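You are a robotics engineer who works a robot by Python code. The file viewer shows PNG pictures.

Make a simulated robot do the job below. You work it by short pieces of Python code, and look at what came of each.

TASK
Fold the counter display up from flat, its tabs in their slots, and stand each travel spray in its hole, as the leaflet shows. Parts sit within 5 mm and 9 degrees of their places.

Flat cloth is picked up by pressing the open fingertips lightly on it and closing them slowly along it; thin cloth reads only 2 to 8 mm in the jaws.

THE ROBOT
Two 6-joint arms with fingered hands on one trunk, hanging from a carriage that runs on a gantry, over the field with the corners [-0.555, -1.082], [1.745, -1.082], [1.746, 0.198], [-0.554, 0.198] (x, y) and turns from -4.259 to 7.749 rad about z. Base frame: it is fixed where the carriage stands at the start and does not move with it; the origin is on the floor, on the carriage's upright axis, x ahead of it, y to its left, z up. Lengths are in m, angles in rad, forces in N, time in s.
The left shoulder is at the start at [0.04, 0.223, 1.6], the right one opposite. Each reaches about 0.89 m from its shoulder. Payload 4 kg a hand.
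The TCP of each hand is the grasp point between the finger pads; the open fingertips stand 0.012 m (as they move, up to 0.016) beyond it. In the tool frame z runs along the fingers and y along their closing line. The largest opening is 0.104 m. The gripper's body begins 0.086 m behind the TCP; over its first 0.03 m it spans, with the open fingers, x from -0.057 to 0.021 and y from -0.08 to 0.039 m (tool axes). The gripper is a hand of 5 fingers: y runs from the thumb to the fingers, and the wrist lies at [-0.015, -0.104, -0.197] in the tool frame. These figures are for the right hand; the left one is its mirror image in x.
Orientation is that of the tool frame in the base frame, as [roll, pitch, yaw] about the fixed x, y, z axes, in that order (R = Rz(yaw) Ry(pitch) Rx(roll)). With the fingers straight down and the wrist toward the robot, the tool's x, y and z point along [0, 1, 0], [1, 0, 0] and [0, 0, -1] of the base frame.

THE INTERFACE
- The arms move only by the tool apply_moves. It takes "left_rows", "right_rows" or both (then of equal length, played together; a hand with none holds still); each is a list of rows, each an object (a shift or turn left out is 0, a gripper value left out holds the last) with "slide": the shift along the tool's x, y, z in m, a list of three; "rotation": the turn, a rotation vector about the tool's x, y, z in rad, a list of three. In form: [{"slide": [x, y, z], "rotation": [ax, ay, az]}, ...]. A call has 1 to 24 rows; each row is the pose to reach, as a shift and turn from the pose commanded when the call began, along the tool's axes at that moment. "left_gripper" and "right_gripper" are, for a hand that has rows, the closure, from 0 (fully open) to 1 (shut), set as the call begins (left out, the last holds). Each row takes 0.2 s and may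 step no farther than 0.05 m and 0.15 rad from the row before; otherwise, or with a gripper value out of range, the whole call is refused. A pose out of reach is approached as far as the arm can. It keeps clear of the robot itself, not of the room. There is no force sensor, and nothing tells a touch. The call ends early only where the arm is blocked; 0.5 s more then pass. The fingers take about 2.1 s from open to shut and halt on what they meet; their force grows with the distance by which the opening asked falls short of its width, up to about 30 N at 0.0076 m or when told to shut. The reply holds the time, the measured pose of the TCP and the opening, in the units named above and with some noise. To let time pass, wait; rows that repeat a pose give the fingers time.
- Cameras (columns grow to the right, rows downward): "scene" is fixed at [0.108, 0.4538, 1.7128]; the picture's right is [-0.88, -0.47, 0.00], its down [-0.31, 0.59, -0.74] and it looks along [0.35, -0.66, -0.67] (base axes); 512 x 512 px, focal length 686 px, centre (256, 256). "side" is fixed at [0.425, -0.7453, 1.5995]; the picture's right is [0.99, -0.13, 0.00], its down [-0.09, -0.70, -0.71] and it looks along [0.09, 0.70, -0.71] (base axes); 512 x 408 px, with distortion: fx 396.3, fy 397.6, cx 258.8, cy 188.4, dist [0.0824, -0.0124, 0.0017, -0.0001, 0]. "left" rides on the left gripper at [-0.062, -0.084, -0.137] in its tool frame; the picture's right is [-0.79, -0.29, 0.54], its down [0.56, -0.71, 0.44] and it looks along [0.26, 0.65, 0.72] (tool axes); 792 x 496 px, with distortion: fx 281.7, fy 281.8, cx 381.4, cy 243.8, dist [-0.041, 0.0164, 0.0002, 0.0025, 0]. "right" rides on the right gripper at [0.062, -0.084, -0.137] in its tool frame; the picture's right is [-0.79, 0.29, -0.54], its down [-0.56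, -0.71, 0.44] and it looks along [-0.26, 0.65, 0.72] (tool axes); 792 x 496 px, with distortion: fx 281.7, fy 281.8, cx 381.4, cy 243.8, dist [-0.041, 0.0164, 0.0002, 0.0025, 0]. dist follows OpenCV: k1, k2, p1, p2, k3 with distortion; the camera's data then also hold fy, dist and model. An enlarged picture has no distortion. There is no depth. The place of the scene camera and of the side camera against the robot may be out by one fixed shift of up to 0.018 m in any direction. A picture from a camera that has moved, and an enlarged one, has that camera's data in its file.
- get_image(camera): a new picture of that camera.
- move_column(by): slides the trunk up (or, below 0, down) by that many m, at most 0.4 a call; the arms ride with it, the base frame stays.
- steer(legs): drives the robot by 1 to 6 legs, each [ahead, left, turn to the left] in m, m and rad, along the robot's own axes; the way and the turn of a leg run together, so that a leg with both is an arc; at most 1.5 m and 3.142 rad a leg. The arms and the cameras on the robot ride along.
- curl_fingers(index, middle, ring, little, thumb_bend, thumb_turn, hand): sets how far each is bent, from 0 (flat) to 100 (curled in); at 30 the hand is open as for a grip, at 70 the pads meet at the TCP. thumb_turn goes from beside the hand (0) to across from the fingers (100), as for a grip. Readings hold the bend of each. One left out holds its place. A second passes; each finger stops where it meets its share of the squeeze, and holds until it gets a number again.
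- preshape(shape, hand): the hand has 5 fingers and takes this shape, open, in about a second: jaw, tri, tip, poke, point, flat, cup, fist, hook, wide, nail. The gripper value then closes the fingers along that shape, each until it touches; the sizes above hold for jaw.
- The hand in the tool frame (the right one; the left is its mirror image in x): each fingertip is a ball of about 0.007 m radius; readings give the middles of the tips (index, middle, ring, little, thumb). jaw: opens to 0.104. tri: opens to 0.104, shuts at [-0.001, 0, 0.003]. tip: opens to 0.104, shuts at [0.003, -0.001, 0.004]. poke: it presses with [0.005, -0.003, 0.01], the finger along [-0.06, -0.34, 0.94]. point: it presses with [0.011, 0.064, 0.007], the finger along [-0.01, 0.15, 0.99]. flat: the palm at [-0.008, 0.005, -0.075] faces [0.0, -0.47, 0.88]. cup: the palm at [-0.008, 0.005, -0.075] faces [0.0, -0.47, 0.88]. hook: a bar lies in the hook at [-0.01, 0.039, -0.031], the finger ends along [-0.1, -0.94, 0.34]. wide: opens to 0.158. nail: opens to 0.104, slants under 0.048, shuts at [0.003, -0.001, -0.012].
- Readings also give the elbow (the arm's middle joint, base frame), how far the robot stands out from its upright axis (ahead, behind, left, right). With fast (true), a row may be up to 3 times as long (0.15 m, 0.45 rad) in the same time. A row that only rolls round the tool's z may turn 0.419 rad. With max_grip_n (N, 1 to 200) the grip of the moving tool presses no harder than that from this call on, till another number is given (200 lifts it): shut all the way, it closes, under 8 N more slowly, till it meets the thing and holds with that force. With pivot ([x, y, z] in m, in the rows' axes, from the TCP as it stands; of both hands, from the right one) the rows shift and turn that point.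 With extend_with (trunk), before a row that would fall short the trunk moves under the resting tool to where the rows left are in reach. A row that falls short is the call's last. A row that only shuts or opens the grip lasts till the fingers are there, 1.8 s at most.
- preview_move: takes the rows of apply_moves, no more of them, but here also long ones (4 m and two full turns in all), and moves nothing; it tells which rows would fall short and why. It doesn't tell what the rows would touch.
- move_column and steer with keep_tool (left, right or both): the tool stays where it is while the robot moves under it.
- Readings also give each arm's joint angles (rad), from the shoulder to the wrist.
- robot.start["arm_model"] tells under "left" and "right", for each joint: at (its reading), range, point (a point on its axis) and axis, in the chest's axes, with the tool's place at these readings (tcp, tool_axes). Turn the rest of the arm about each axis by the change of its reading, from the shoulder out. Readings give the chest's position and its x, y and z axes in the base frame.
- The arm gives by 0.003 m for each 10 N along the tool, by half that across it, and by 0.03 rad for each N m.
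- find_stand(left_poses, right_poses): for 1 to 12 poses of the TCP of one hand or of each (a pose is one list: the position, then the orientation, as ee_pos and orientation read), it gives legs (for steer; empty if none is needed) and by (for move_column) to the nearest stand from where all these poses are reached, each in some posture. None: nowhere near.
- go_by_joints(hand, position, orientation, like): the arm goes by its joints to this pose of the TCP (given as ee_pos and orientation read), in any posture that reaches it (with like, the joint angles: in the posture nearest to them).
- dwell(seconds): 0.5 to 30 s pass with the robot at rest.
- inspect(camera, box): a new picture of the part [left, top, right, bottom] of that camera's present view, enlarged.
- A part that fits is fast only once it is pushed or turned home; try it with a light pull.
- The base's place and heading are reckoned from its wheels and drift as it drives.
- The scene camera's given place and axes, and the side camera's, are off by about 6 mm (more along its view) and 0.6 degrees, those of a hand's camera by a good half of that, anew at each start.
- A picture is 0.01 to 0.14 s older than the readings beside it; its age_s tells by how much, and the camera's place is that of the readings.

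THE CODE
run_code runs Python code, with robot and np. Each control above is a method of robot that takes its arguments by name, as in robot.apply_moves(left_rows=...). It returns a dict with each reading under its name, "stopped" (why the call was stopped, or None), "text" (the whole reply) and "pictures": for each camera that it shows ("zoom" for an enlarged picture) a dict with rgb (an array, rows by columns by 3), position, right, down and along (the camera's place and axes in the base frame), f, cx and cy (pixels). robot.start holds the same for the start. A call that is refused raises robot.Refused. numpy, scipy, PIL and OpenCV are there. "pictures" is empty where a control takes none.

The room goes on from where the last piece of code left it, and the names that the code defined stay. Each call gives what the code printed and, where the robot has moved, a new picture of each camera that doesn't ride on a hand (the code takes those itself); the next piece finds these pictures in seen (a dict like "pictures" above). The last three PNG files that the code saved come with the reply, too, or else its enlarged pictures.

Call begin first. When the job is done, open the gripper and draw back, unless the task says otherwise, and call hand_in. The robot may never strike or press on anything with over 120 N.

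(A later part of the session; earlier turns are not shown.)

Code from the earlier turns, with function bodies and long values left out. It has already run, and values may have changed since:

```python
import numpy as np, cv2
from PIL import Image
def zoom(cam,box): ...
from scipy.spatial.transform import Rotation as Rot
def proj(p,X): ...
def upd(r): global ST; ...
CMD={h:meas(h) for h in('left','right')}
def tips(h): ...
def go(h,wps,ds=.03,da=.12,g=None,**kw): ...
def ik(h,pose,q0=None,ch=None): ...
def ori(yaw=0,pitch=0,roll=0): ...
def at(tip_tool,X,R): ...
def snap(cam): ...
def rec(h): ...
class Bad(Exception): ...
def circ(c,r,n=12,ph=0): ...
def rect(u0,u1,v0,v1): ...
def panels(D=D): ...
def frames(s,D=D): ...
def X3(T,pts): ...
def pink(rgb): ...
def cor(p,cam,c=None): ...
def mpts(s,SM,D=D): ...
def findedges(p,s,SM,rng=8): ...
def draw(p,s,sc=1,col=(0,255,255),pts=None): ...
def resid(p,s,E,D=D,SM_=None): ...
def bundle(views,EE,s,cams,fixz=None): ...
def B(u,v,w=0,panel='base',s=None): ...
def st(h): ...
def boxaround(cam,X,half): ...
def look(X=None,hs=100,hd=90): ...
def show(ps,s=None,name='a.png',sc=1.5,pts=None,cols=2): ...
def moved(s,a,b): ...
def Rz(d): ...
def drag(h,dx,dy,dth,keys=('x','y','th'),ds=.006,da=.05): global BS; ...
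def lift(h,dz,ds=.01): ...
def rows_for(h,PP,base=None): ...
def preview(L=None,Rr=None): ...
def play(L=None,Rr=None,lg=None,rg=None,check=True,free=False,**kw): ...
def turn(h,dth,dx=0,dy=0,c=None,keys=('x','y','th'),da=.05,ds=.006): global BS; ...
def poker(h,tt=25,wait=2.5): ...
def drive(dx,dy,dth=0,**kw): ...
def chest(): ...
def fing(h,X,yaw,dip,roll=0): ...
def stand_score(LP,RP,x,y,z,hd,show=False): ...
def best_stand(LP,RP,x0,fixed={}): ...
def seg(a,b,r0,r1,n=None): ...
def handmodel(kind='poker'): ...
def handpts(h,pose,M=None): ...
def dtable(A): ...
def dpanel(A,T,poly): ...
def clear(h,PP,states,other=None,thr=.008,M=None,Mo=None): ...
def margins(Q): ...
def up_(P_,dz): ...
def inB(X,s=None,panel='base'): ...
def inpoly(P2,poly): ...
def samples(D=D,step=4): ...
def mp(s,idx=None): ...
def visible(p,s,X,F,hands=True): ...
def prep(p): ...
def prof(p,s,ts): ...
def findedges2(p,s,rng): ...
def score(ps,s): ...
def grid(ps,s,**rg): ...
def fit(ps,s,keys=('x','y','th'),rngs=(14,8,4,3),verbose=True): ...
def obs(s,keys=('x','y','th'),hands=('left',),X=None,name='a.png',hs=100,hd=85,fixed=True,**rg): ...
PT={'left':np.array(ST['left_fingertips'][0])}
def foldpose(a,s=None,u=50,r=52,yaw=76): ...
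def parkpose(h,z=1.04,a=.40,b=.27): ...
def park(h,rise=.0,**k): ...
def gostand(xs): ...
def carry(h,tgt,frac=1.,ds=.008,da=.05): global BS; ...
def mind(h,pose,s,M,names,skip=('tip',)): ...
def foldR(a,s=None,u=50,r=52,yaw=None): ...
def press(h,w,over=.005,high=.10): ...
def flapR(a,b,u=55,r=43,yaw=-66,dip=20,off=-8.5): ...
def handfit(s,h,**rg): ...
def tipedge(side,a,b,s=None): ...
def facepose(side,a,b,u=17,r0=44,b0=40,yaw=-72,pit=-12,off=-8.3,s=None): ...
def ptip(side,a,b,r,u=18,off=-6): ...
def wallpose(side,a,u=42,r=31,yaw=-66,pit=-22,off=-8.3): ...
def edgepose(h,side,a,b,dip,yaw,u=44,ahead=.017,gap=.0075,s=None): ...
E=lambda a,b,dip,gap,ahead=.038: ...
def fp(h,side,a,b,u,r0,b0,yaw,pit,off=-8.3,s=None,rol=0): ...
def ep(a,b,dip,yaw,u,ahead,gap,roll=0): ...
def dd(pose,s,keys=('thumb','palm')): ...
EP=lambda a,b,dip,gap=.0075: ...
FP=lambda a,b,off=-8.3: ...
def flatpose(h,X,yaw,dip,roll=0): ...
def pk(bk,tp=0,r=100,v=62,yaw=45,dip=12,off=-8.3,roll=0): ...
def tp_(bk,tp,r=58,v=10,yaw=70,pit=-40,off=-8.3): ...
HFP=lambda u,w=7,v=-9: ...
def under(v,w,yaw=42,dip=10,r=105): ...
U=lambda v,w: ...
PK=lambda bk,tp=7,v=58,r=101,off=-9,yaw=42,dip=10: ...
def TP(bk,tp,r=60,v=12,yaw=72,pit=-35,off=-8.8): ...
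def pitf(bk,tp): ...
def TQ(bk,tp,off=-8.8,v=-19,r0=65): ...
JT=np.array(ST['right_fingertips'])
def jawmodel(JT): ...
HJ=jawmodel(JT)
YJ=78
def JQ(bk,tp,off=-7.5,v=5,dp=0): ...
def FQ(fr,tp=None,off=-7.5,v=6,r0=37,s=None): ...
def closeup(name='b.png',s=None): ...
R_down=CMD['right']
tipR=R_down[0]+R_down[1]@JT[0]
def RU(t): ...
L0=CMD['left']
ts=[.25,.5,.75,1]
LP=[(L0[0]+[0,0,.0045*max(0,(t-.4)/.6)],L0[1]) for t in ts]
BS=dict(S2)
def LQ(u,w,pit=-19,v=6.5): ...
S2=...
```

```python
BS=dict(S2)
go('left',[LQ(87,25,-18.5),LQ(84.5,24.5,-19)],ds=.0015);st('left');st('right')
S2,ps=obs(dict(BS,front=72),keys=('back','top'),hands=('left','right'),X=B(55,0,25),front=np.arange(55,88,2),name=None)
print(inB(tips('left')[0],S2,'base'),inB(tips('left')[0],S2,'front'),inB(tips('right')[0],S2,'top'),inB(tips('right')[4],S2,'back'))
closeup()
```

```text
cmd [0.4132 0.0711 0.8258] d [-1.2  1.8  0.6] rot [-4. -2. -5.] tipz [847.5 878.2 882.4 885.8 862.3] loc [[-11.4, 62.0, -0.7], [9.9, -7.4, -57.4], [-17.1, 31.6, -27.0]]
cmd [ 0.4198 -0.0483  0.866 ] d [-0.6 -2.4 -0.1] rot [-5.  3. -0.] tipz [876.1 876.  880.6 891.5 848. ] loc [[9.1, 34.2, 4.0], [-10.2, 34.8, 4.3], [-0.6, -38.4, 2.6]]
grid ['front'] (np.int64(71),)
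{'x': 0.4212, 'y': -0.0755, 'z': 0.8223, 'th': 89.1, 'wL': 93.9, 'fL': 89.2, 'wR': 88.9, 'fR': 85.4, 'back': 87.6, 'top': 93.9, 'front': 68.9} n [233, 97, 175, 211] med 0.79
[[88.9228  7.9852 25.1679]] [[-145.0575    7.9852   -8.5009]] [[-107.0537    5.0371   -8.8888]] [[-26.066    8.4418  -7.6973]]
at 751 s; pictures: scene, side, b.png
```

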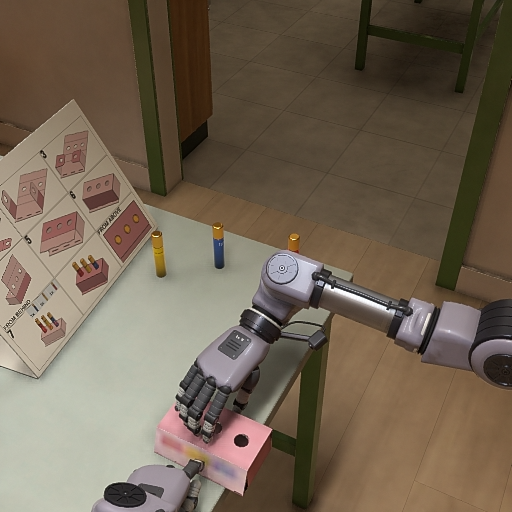

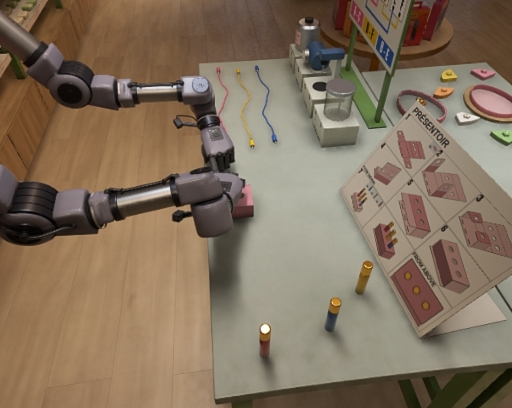

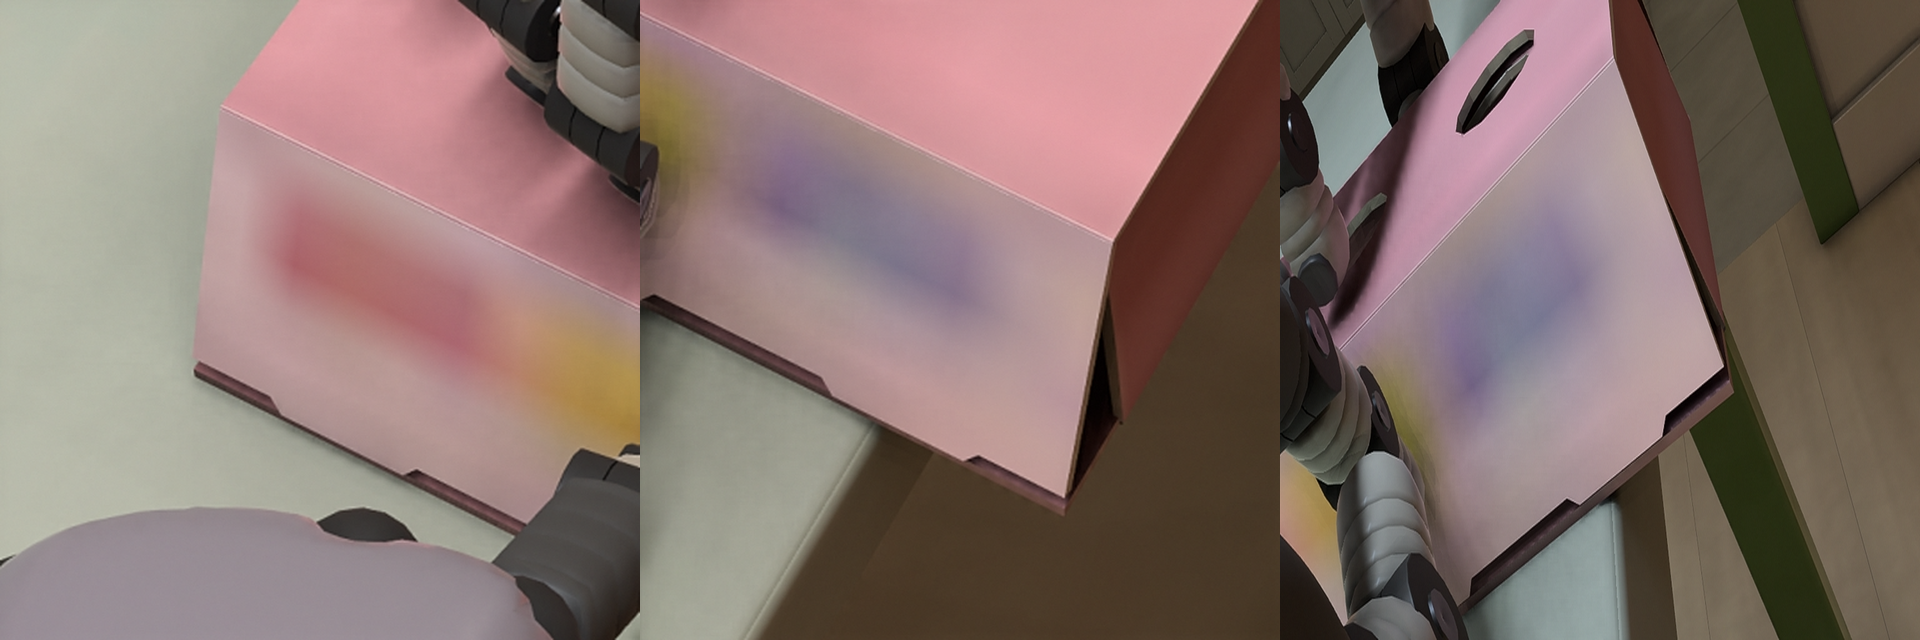

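```python
BS=dict(S2)
c=CMD['left'];ud=Rz(BS['th'])@np.array([1,0,0.])
go('left',[(c[0]-.004*ud,c[1])],ds=.00135);st('left');st('right')
S2,ps=obs(dict(BS,front=76),keys=('back','top'),hands=('left','right'),X=B(55,0,25),front=np.arange(60,94,2),name=None)
print(inB(tips('left')[0],S2,'base'),inB(tips('left')[0],S2,'front'),inB(tips('right')[0],S2,'top'),inB(tips('right')[4],S2,'back'))
closeup()
```

```text
cmd [0.4131 0.0671 0.8258] d [-0.1  2.4 -0.2] rot [-3. -2. -5.] tipz [846.6 877.4 881.6 885.  861.5] loc [[-12.5, 62.5, -0.5], [9.9, -7.4, -57.4], [-17.1, 31.6, -27.0]]
cmd [ 0.4198 -0.0483  0.866 ] d [-0.6 -2.6 -0.1] rot [-5.  3. -0.] tipz [876.1 876.  880.6 891.5 848.7] loc [[9.1, 34.2, 4.0], [-10.2, 34.8, 4.3], [-0.2, -36.0, 2.9]]
grid ['front'] (np.int64(70),)
{'x': 0.4211, 'y': -0.0736, 'z': 0.8223, 'th': 89.1, 'wL': 93.9, 'fL': 89.2, 'wR': 88.9, 'fR': 85.4, 'back': 87.7, 'top': 93.5, 'front': 69.9} n [238, 94, 190, 213] med 1.01
[[82.8804  7.5921 24.2838]] [[-144.2422    7.5921   -2.5209]] [[-104.9873    4.7915   -8.4718]] [[-26.7352   8.1889  -7.4027]]
at 752 s; pictures: scene, side, b.png
```

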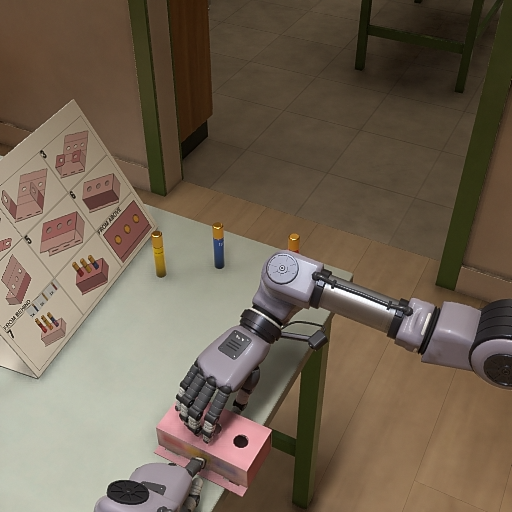

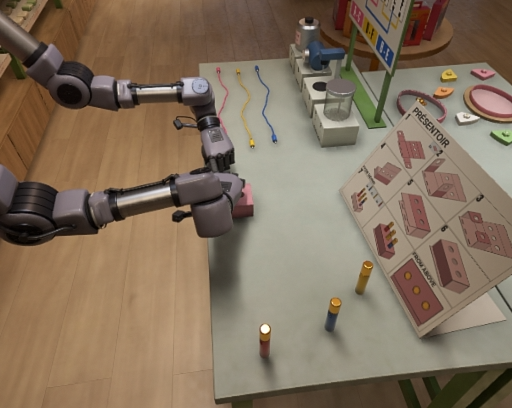

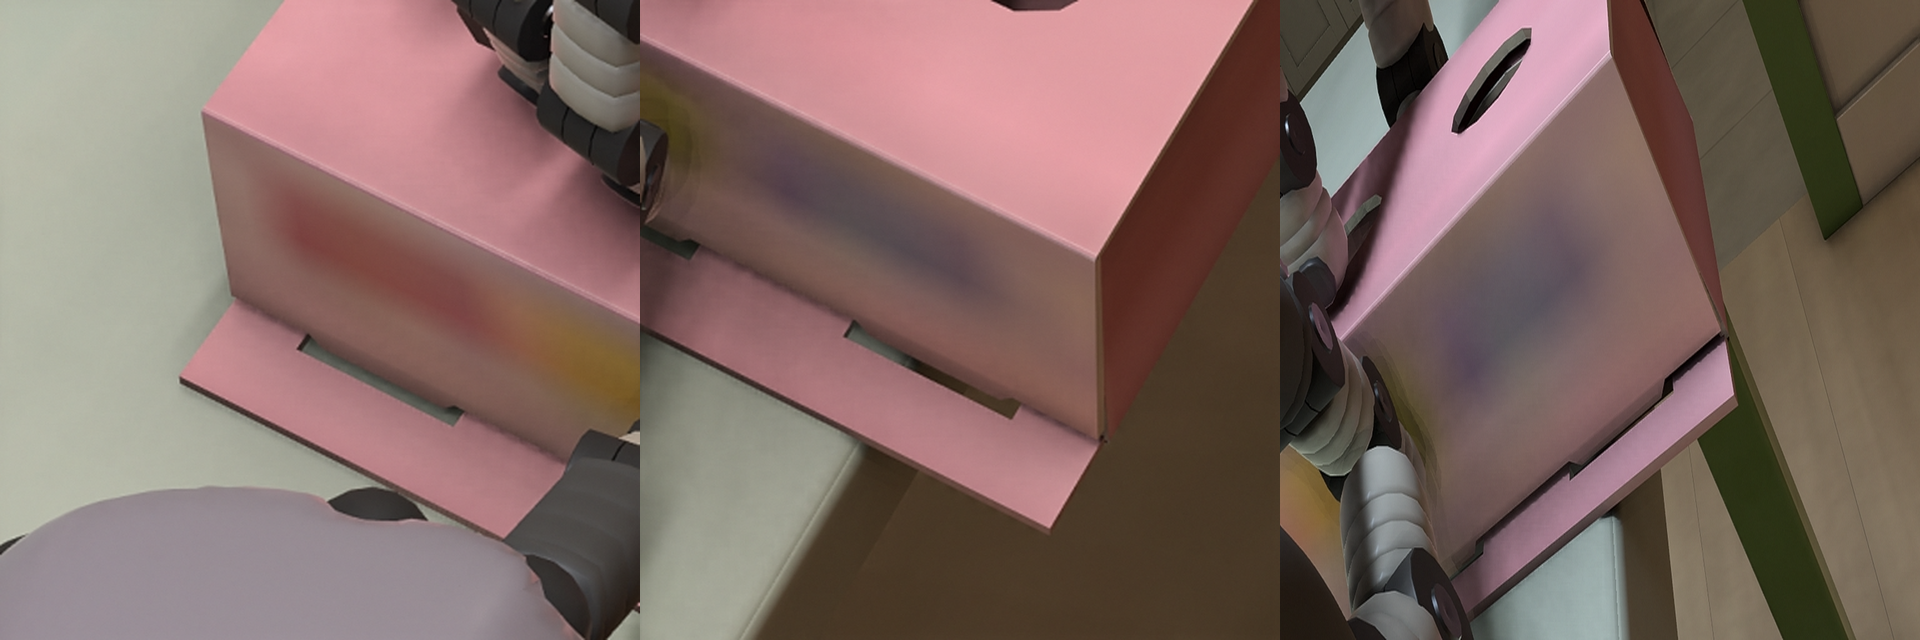

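```python
L0=CMD['left']
play(L=[(L0[0]+[0,0,-.0012*i/4],L0[1]) for i in (1,2,3,4)],Rr=[RU(t) for t in (.75,.5,.25,0)]);upd(robot.dwell(seconds=1));st('left');st('right')
closeup('a.png')
c=CMD['right'];go('right',[(c[0]+[0,0,-.002],c[1])],ds=.001);upd(robot.dwell(seconds=20));st('right');st('left')
S2,ps=obs(dict(BS,back=90,top=91,front=89),keys=('back','top','front'),hands=('left','right'),X=B(55,0,25),name='c.png')
closeup()
```

```text
cmd [0.4131 0.0671 0.8246] d [-0.8  2.   1.6] rot [-3. -4. -5.] tipz [846.6 878.  882.2 885.6 862. ] loc [[-11.1, 62.5, 0.2], [9.9, -7.4, -57.4], [-17.1, 31.6, -27.0]]
cmd [ 0.4196 -0.0491  0.8624] d [ 0.1 -1.5  4.8] rot [13. -8.  3.] tipz [874.7 875.6 879.5 890.9 852.5] loc [[9.1, 34.2, 4.0], [-10.8, 34.8, 3.4], [-0.2, -36.0, 2.9]]
  off right [ 0.4064 -1.3865  6.5297] 0.02
cmd [ 0.4196 -0.0491  0.8604] d [2.6 0.9 6.3] rot [ 12. -10.   4.] tipz [874.2 874.8 879.1 890.5 851.9] loc [[9.1, 34.2, 4.0], [-9.4, 36.0, 4.2], [0.4, -36.8, 2.7]]
cmd [0.4131 0.0671 0.8246] d [-0.6  1.6  1.6] rot [-2. -4. -5.] tipz [846.5 878.  882.3 885.7 862. ] loc [[-11.1, 62.5, 0.2], [9.9, -7.4, -57.4], [-17.1, 31.6, -27.0]]
{'x': 0.4223, 'y': -0.0736, 'z': 0.8223, 'th': 89.5, 'wL': 93.9, 'fL': 89.2, 'wR': 88.9, 'fR': 85.4, 'back': 88.1, 'top': 93.1, 'front': 88.2} n [258, 108, 188, 211] med 0.8
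at 775 s; pictures: scene, side, a.png, c.png, b.png
```

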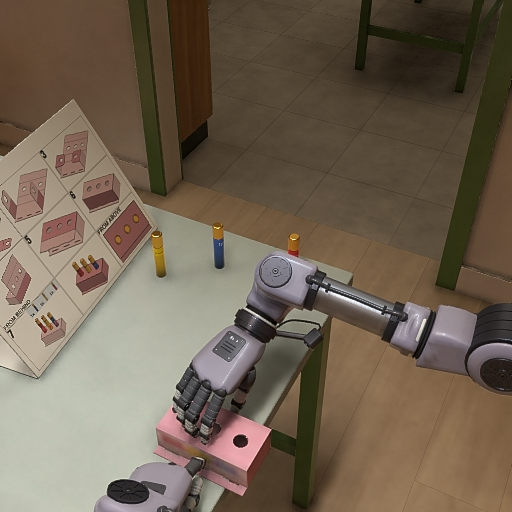

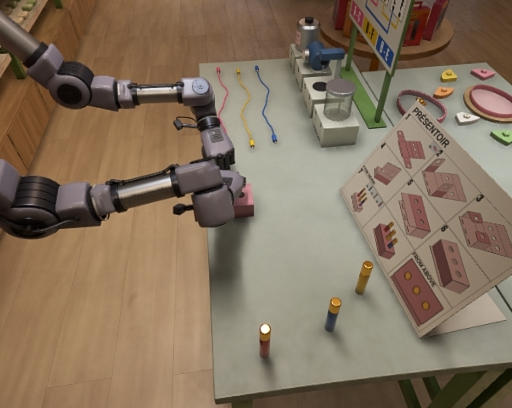

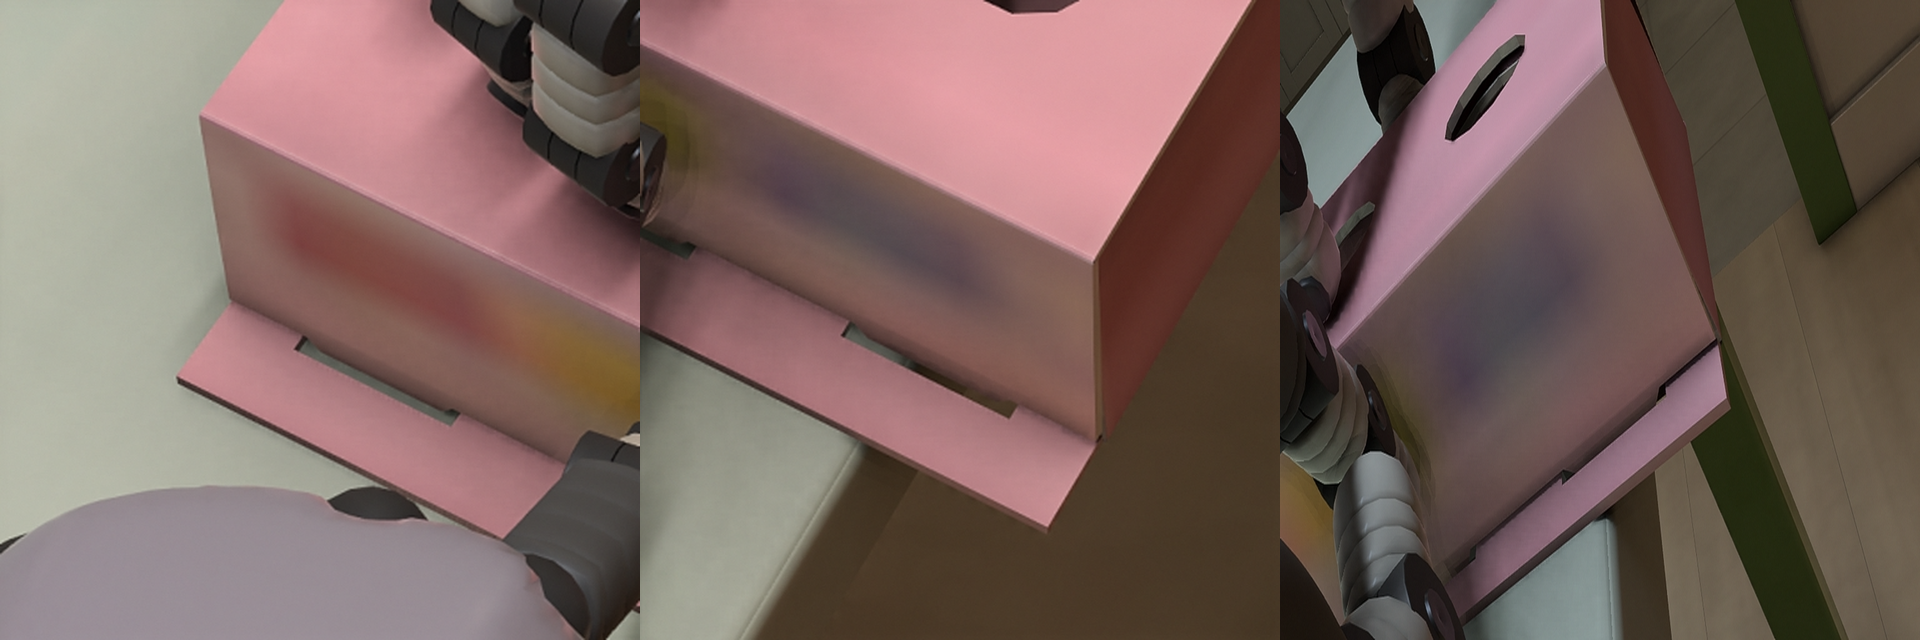

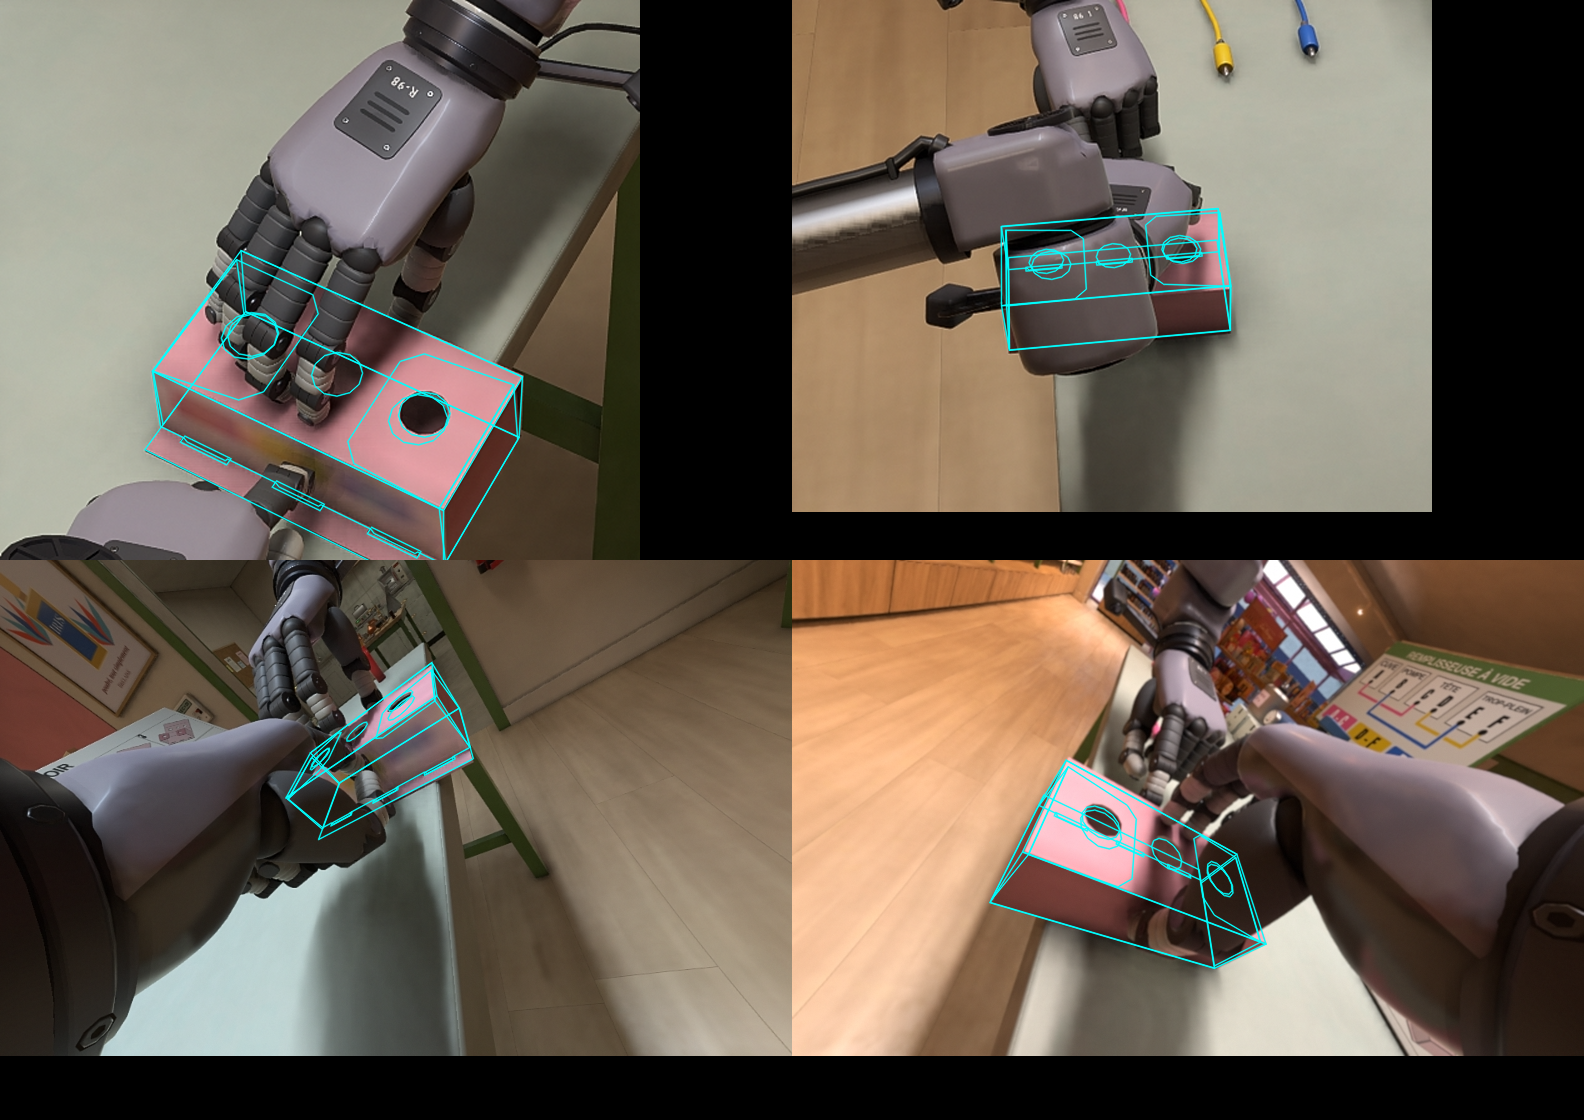

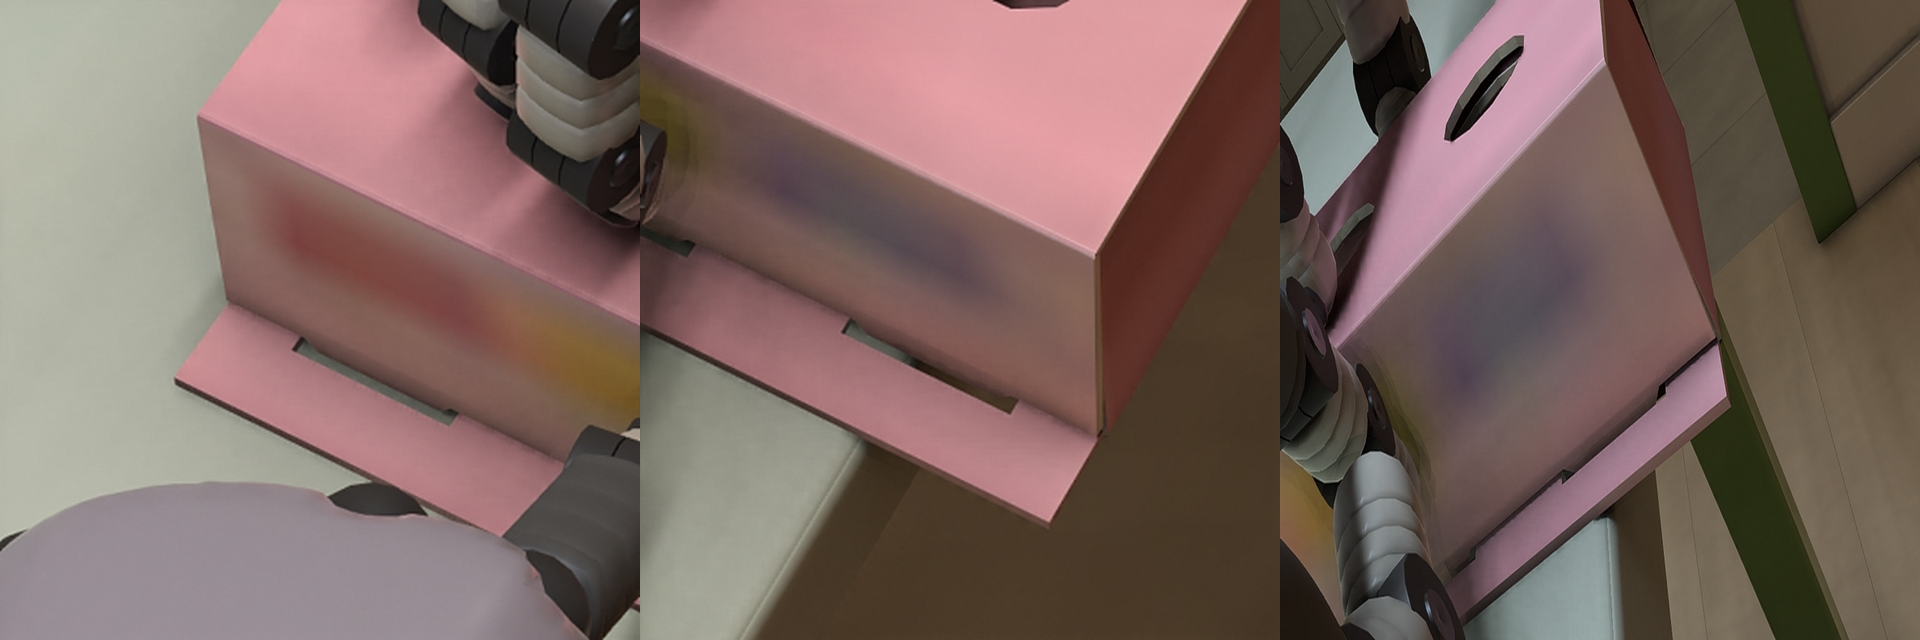

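```python
BS=dict(S2)
c=CMD['left'];ud=Rz(BS['th'])@np.array([1,0,0.])
go('left',[(c[0]+.008*ud,c[1]),(c[0]+.025*ud+[0,0,.005],c[1])],ds=.003);upd(robot.dwell(seconds=1))
closeup('a.png')
c=CMD['right']
go('right',[(c[0]+[0,0,.008]-.001*ud,c[1]),(c[0]+[0,0,.016]-.005*ud,c[1])],ds=.002);upd(robot.dwell(seconds=3));st('right')
closeup('b.png')
S2,ps=obs(BS,keys=('back','top','front'),hands=('left','right'),X=B(55,0,25),name='c.png')
```

```text
cmd [ 0.4195 -0.0541  0.8764] d [-1.5  0.   0.6] rot [1. 2. 2.] tipz [884.2 884.5 888.7 899.9 862.7] loc [[9.1, 34.2, 4.0], [-9.4, 36.0, 4.2], [0.4, -36.8, 2.7]]
{'x': 0.4181, 'y': -0.0674, 'z': 0.8223, 'th': 85.4, 'wL': 93.9, 'fL': 89.2, 'wR': 88.9, 'fR': 85.4, 'back': 87.9, 'top': 93.1, 'front': 88.4} n [268, 108, 213, 151] med 0.66
at 784 s; pictures: scene, side, a.png, b.png, c.png
```

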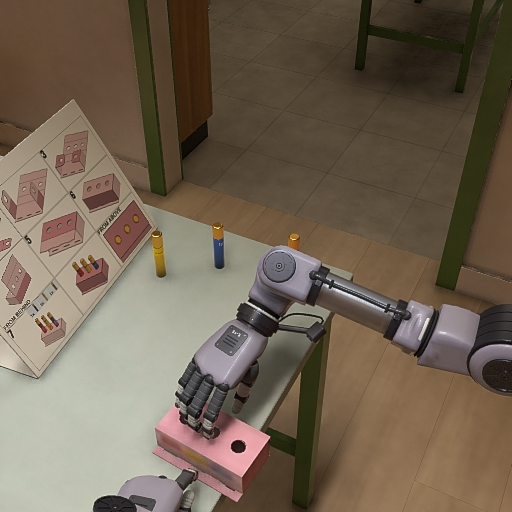

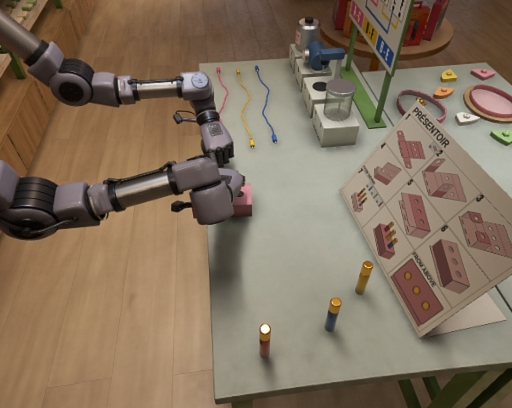

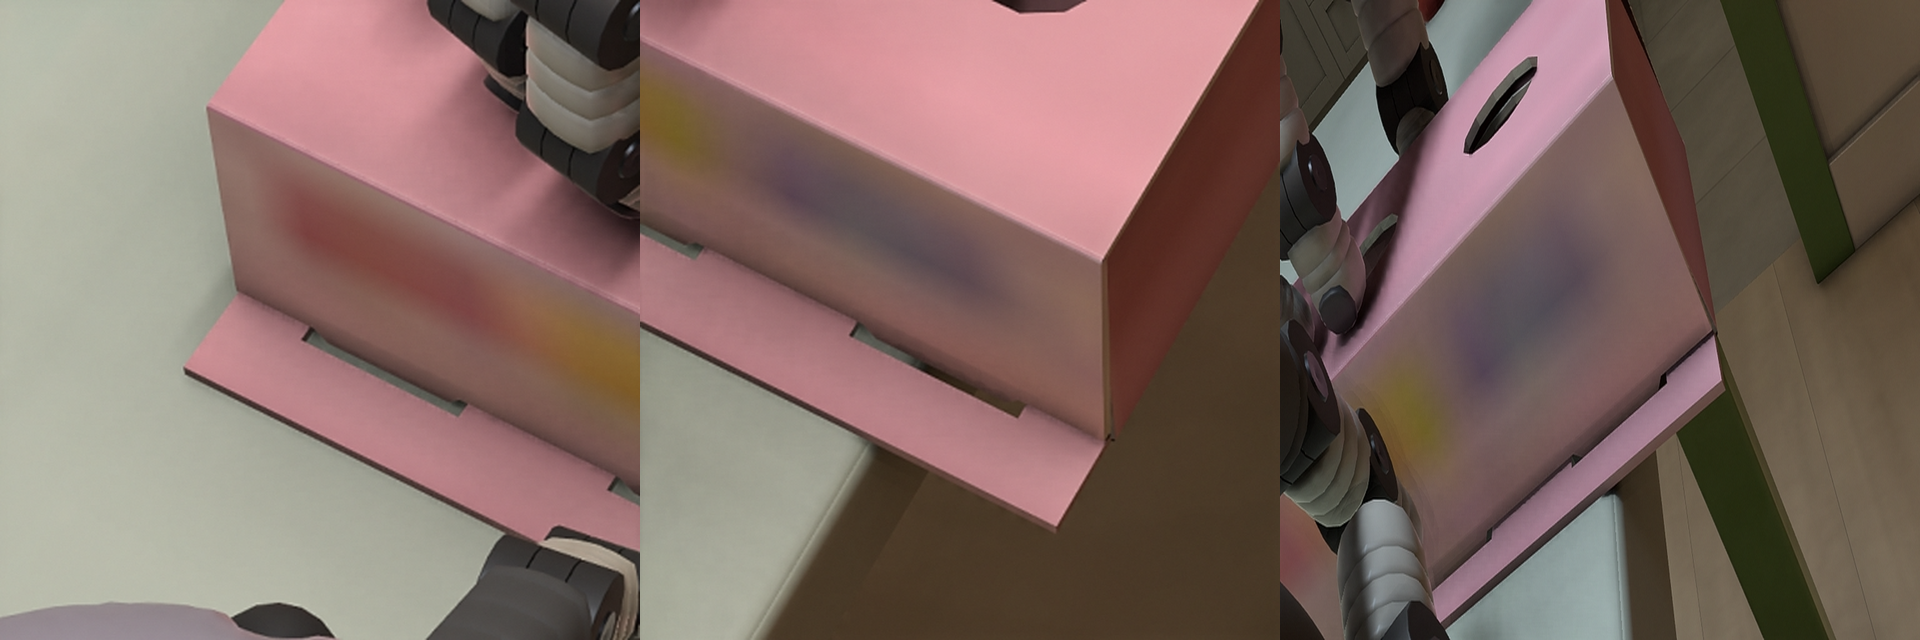

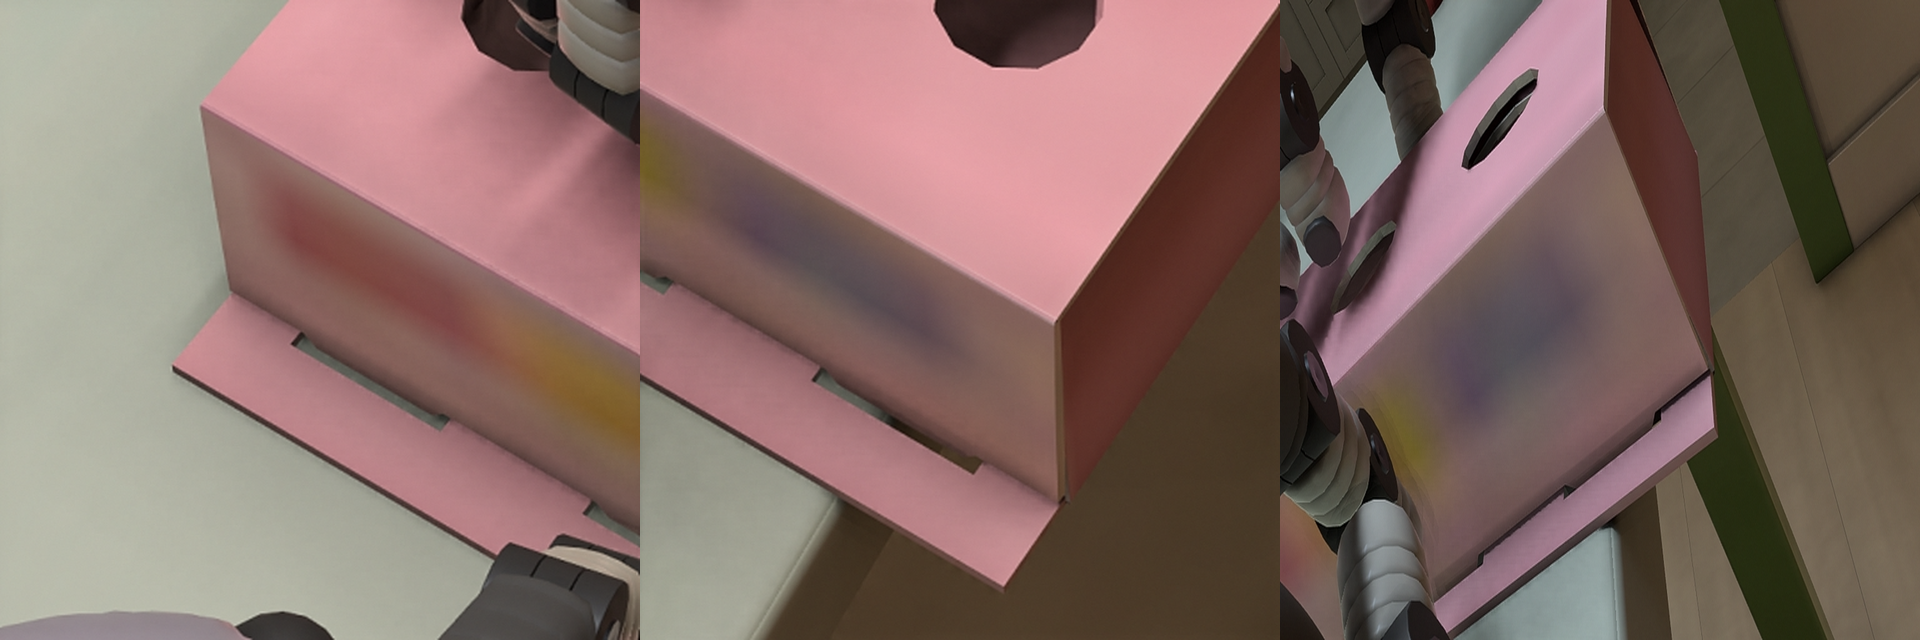

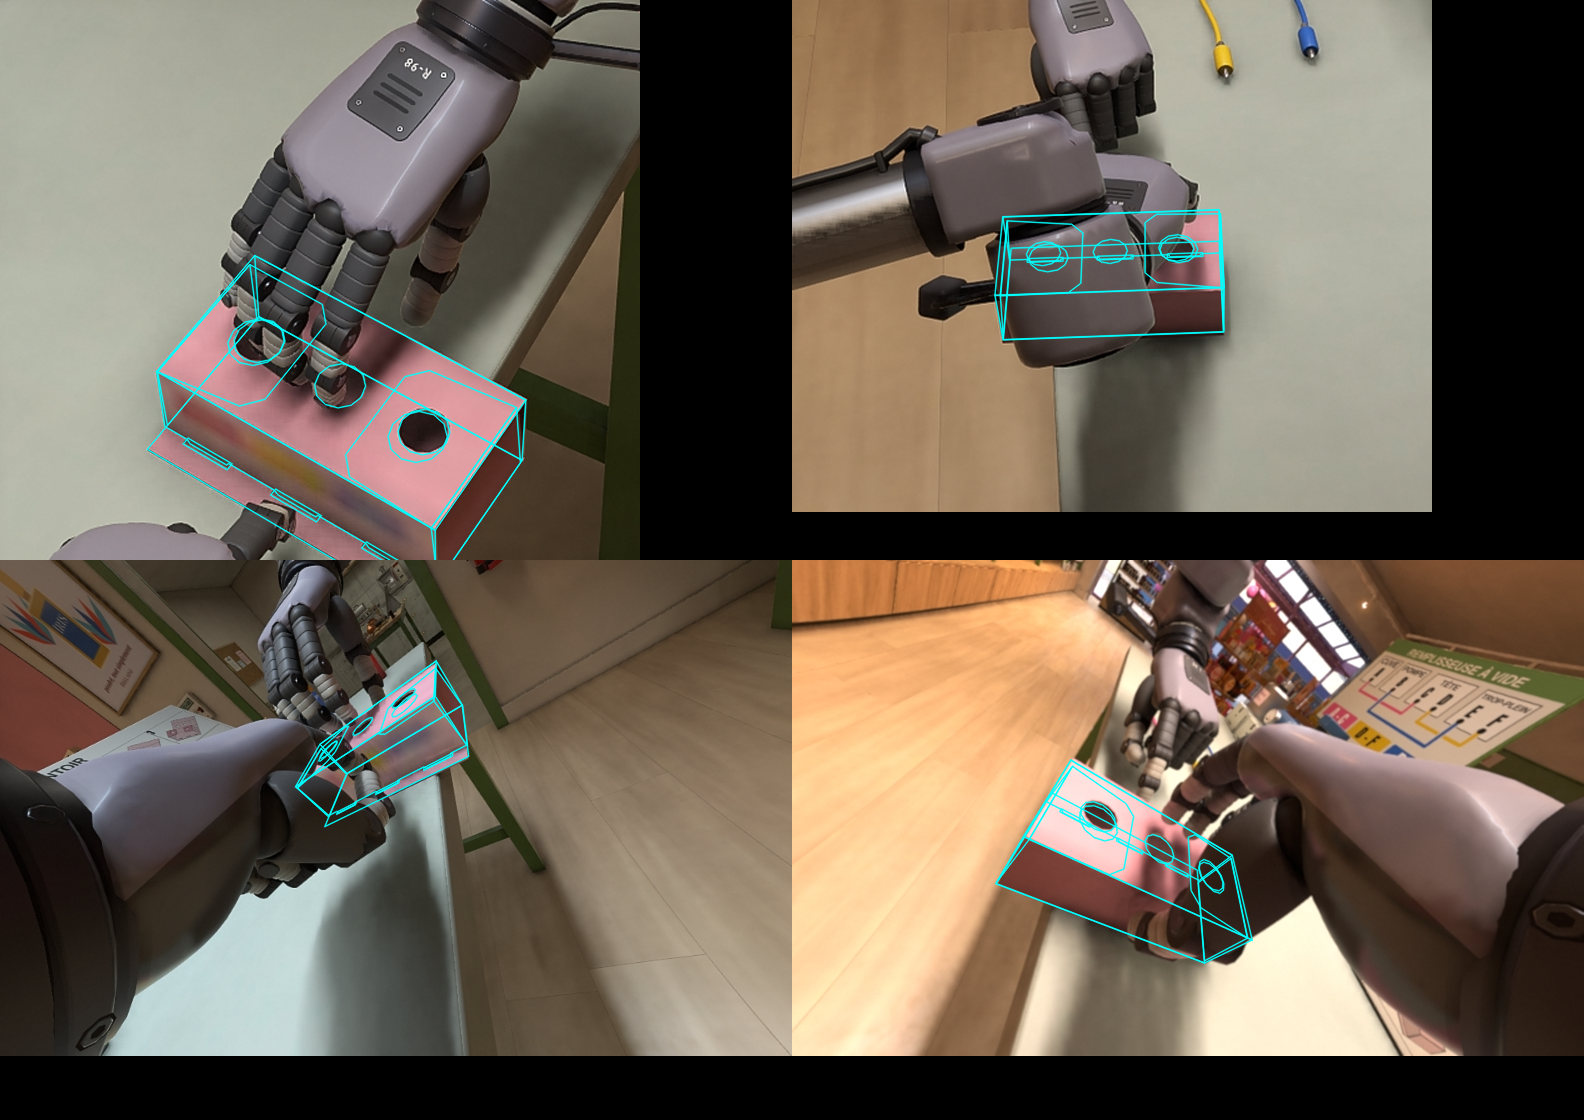

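```python
BS=dict(S2)
c=CMD['left'];go('left',[(c[0]+[0,.02,.03],c[1]),(c[0]+[-.03,.05,.12],c[1])],free=True);park('left',z=1.0)
Pd=lambda w: at(JT[0],B(57,5,w),ori(BS['th']-10,-17))
p=Pd(52);print(inB(p[0]+p[1]@JT[4],BS,'base'))
go('right',[Pd(60)],ds=.005,free=True);go('right',[Pd(54),Pd(49.5)],ds=.0015);st('right')
print(preview(None,[(CMD['right'][0]+[.08,0,0],CMD['right'][1])])[:60])
ps=drag('right',.04,0,0,ds=.004)
S2,ps=obs(BS,keys=('back','top','front'),hands=('left','right'),X=B(45,0,25))
```

```text
[[-12.5009   8.0145  32.6919]]
cmd [ 0.4177 -0.047   0.8655] d [0.9 1.4 3.2] rot [ 1. -3.  3.] tipz [874.9 876.4 879.6 891.1 855.3] loc [[9.1, 34.2, 4.0], [-10.0, 35.0, 2.8], [0.4, -36.8, 2.7]]
every row is in reach
right fingertips at the last pose, as 
cmd [ 0.4577 -0.047   0.8655] d [0.1 1.1 3.4] rot [ 4. -5.  4.] tipz [875.2 875.2 880.  891.4 855.4] loc [[9.1, 34.2, 4.0], [-10.1, 35.8, 4.6], [0.4, -36.8, 2.7]]
{'x': 0.4507, 'y': -0.0661, 'z': 0.8223, 'th': 84.7, 'wL': 93.9, 'fL': 89.2, 'wR': 88.9, 'fR': 85.4, 'back': 87.9, 'top': 93.1, 'front': 88.4} n [263, 130] med 0.41
 slip -7.5 1.3 -0.7
{'x': 0.4508, 'y': -0.0663, 'z': 0.8223, 'th': 84.8, 'wL': 93.9, 'fL': 89.2, 'wR': 88.9, 'fR': 85.4, 'back': 88.0, 'top': 93.3, 'front': 88.1} n [269, 132, 307, 130] med 0.55
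at 793 s; pictures: scene, side, a.png
```

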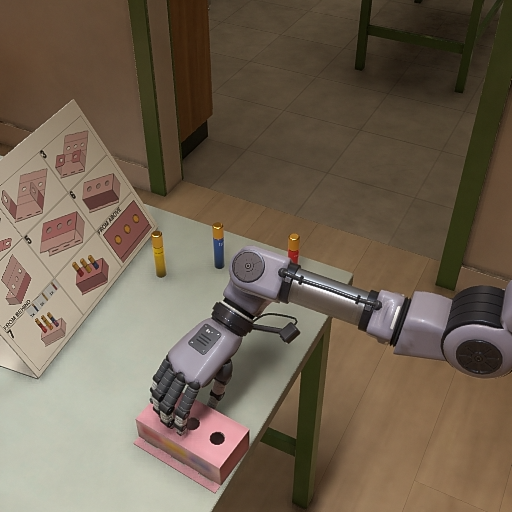

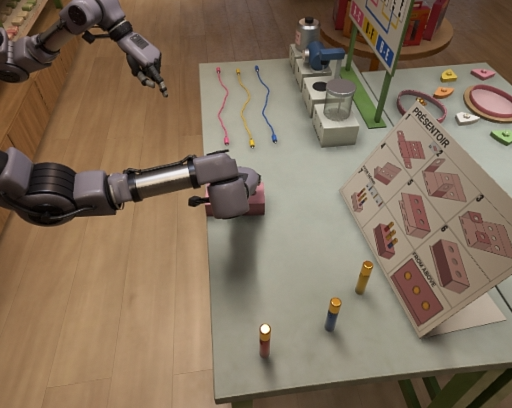

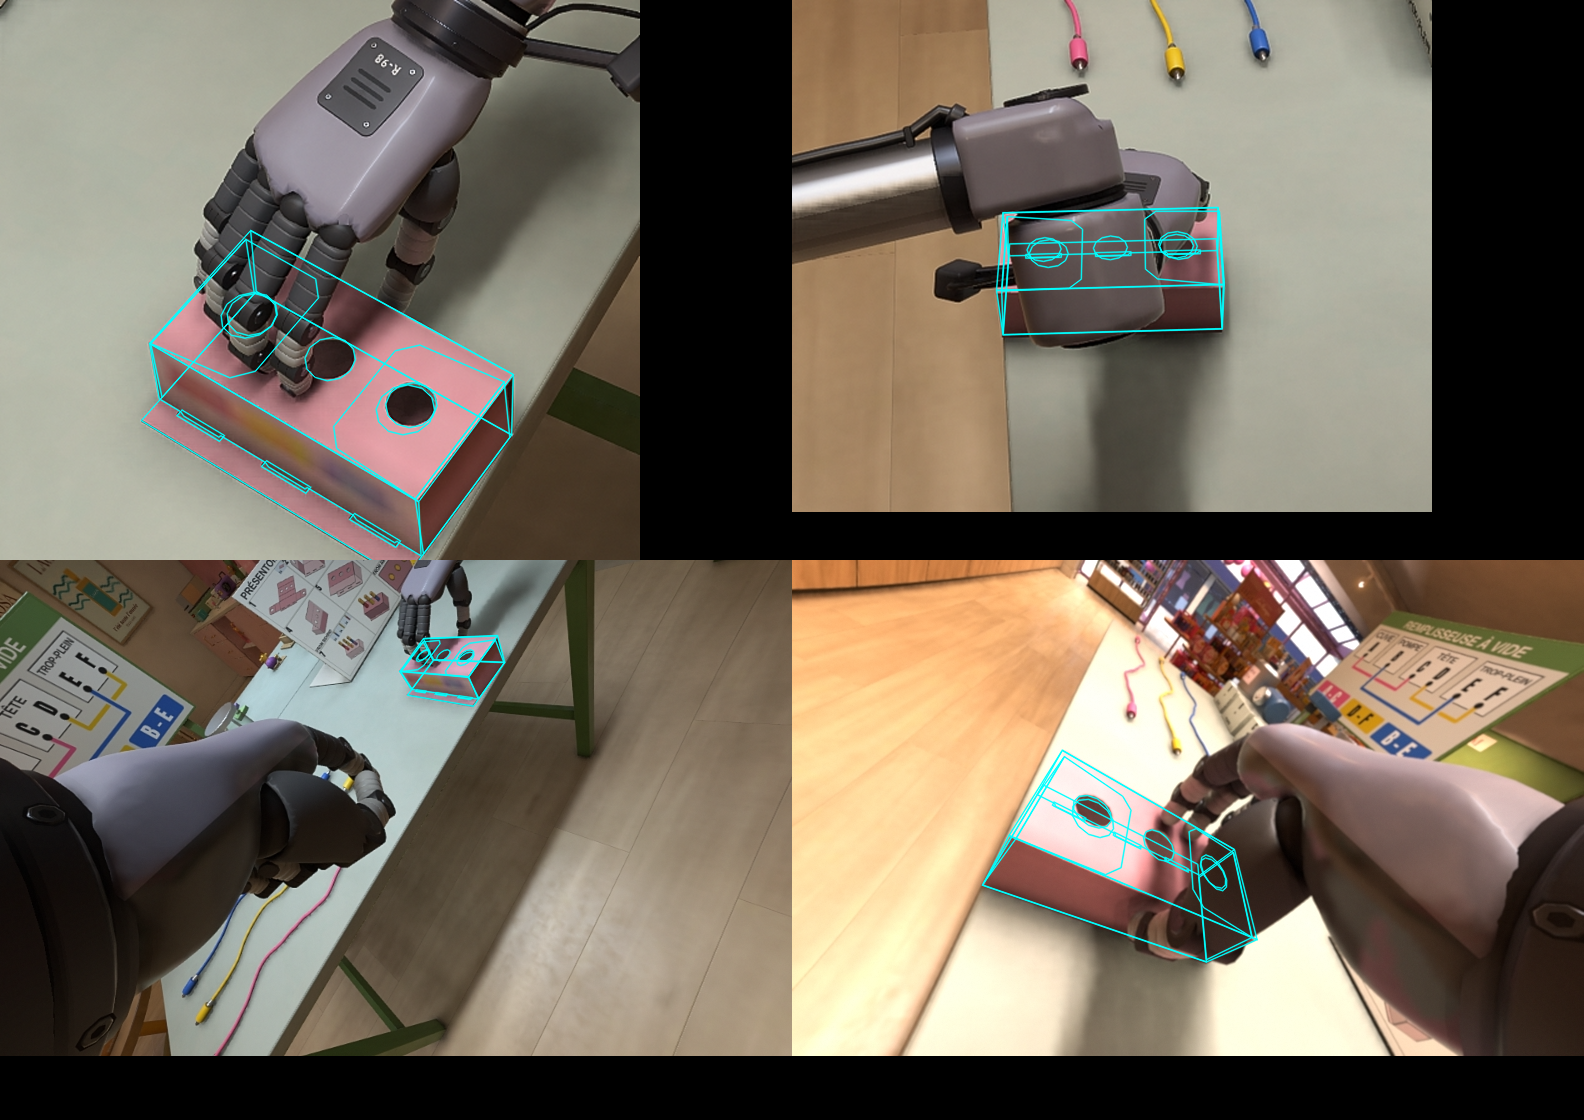

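```python
BS=dict(S2)
def sideup(name='b.png'):
    a=zoom('scene',boxaround('scene',B(37,65,25),42))
    ims=[a]
    for h in('left','right'):
        p=cor(snap(h),h);uv=proj(p,B(37,60,25)[None])[0];r=45 if h=='left' else 90
        ims.append(zoom(h,[int(uv[0]-r),int(uv[1]-r),int(uv[0]+r),int(uv[1]+r)]))
    Image.fromarray(np.hstack([np.array(Image.fromarray(q['rgb']).resize((640,640),Image.LANCZOS)) for q in ims])).save(name)
sideup()
```

```text
at 793 s; pictures: b.png
```

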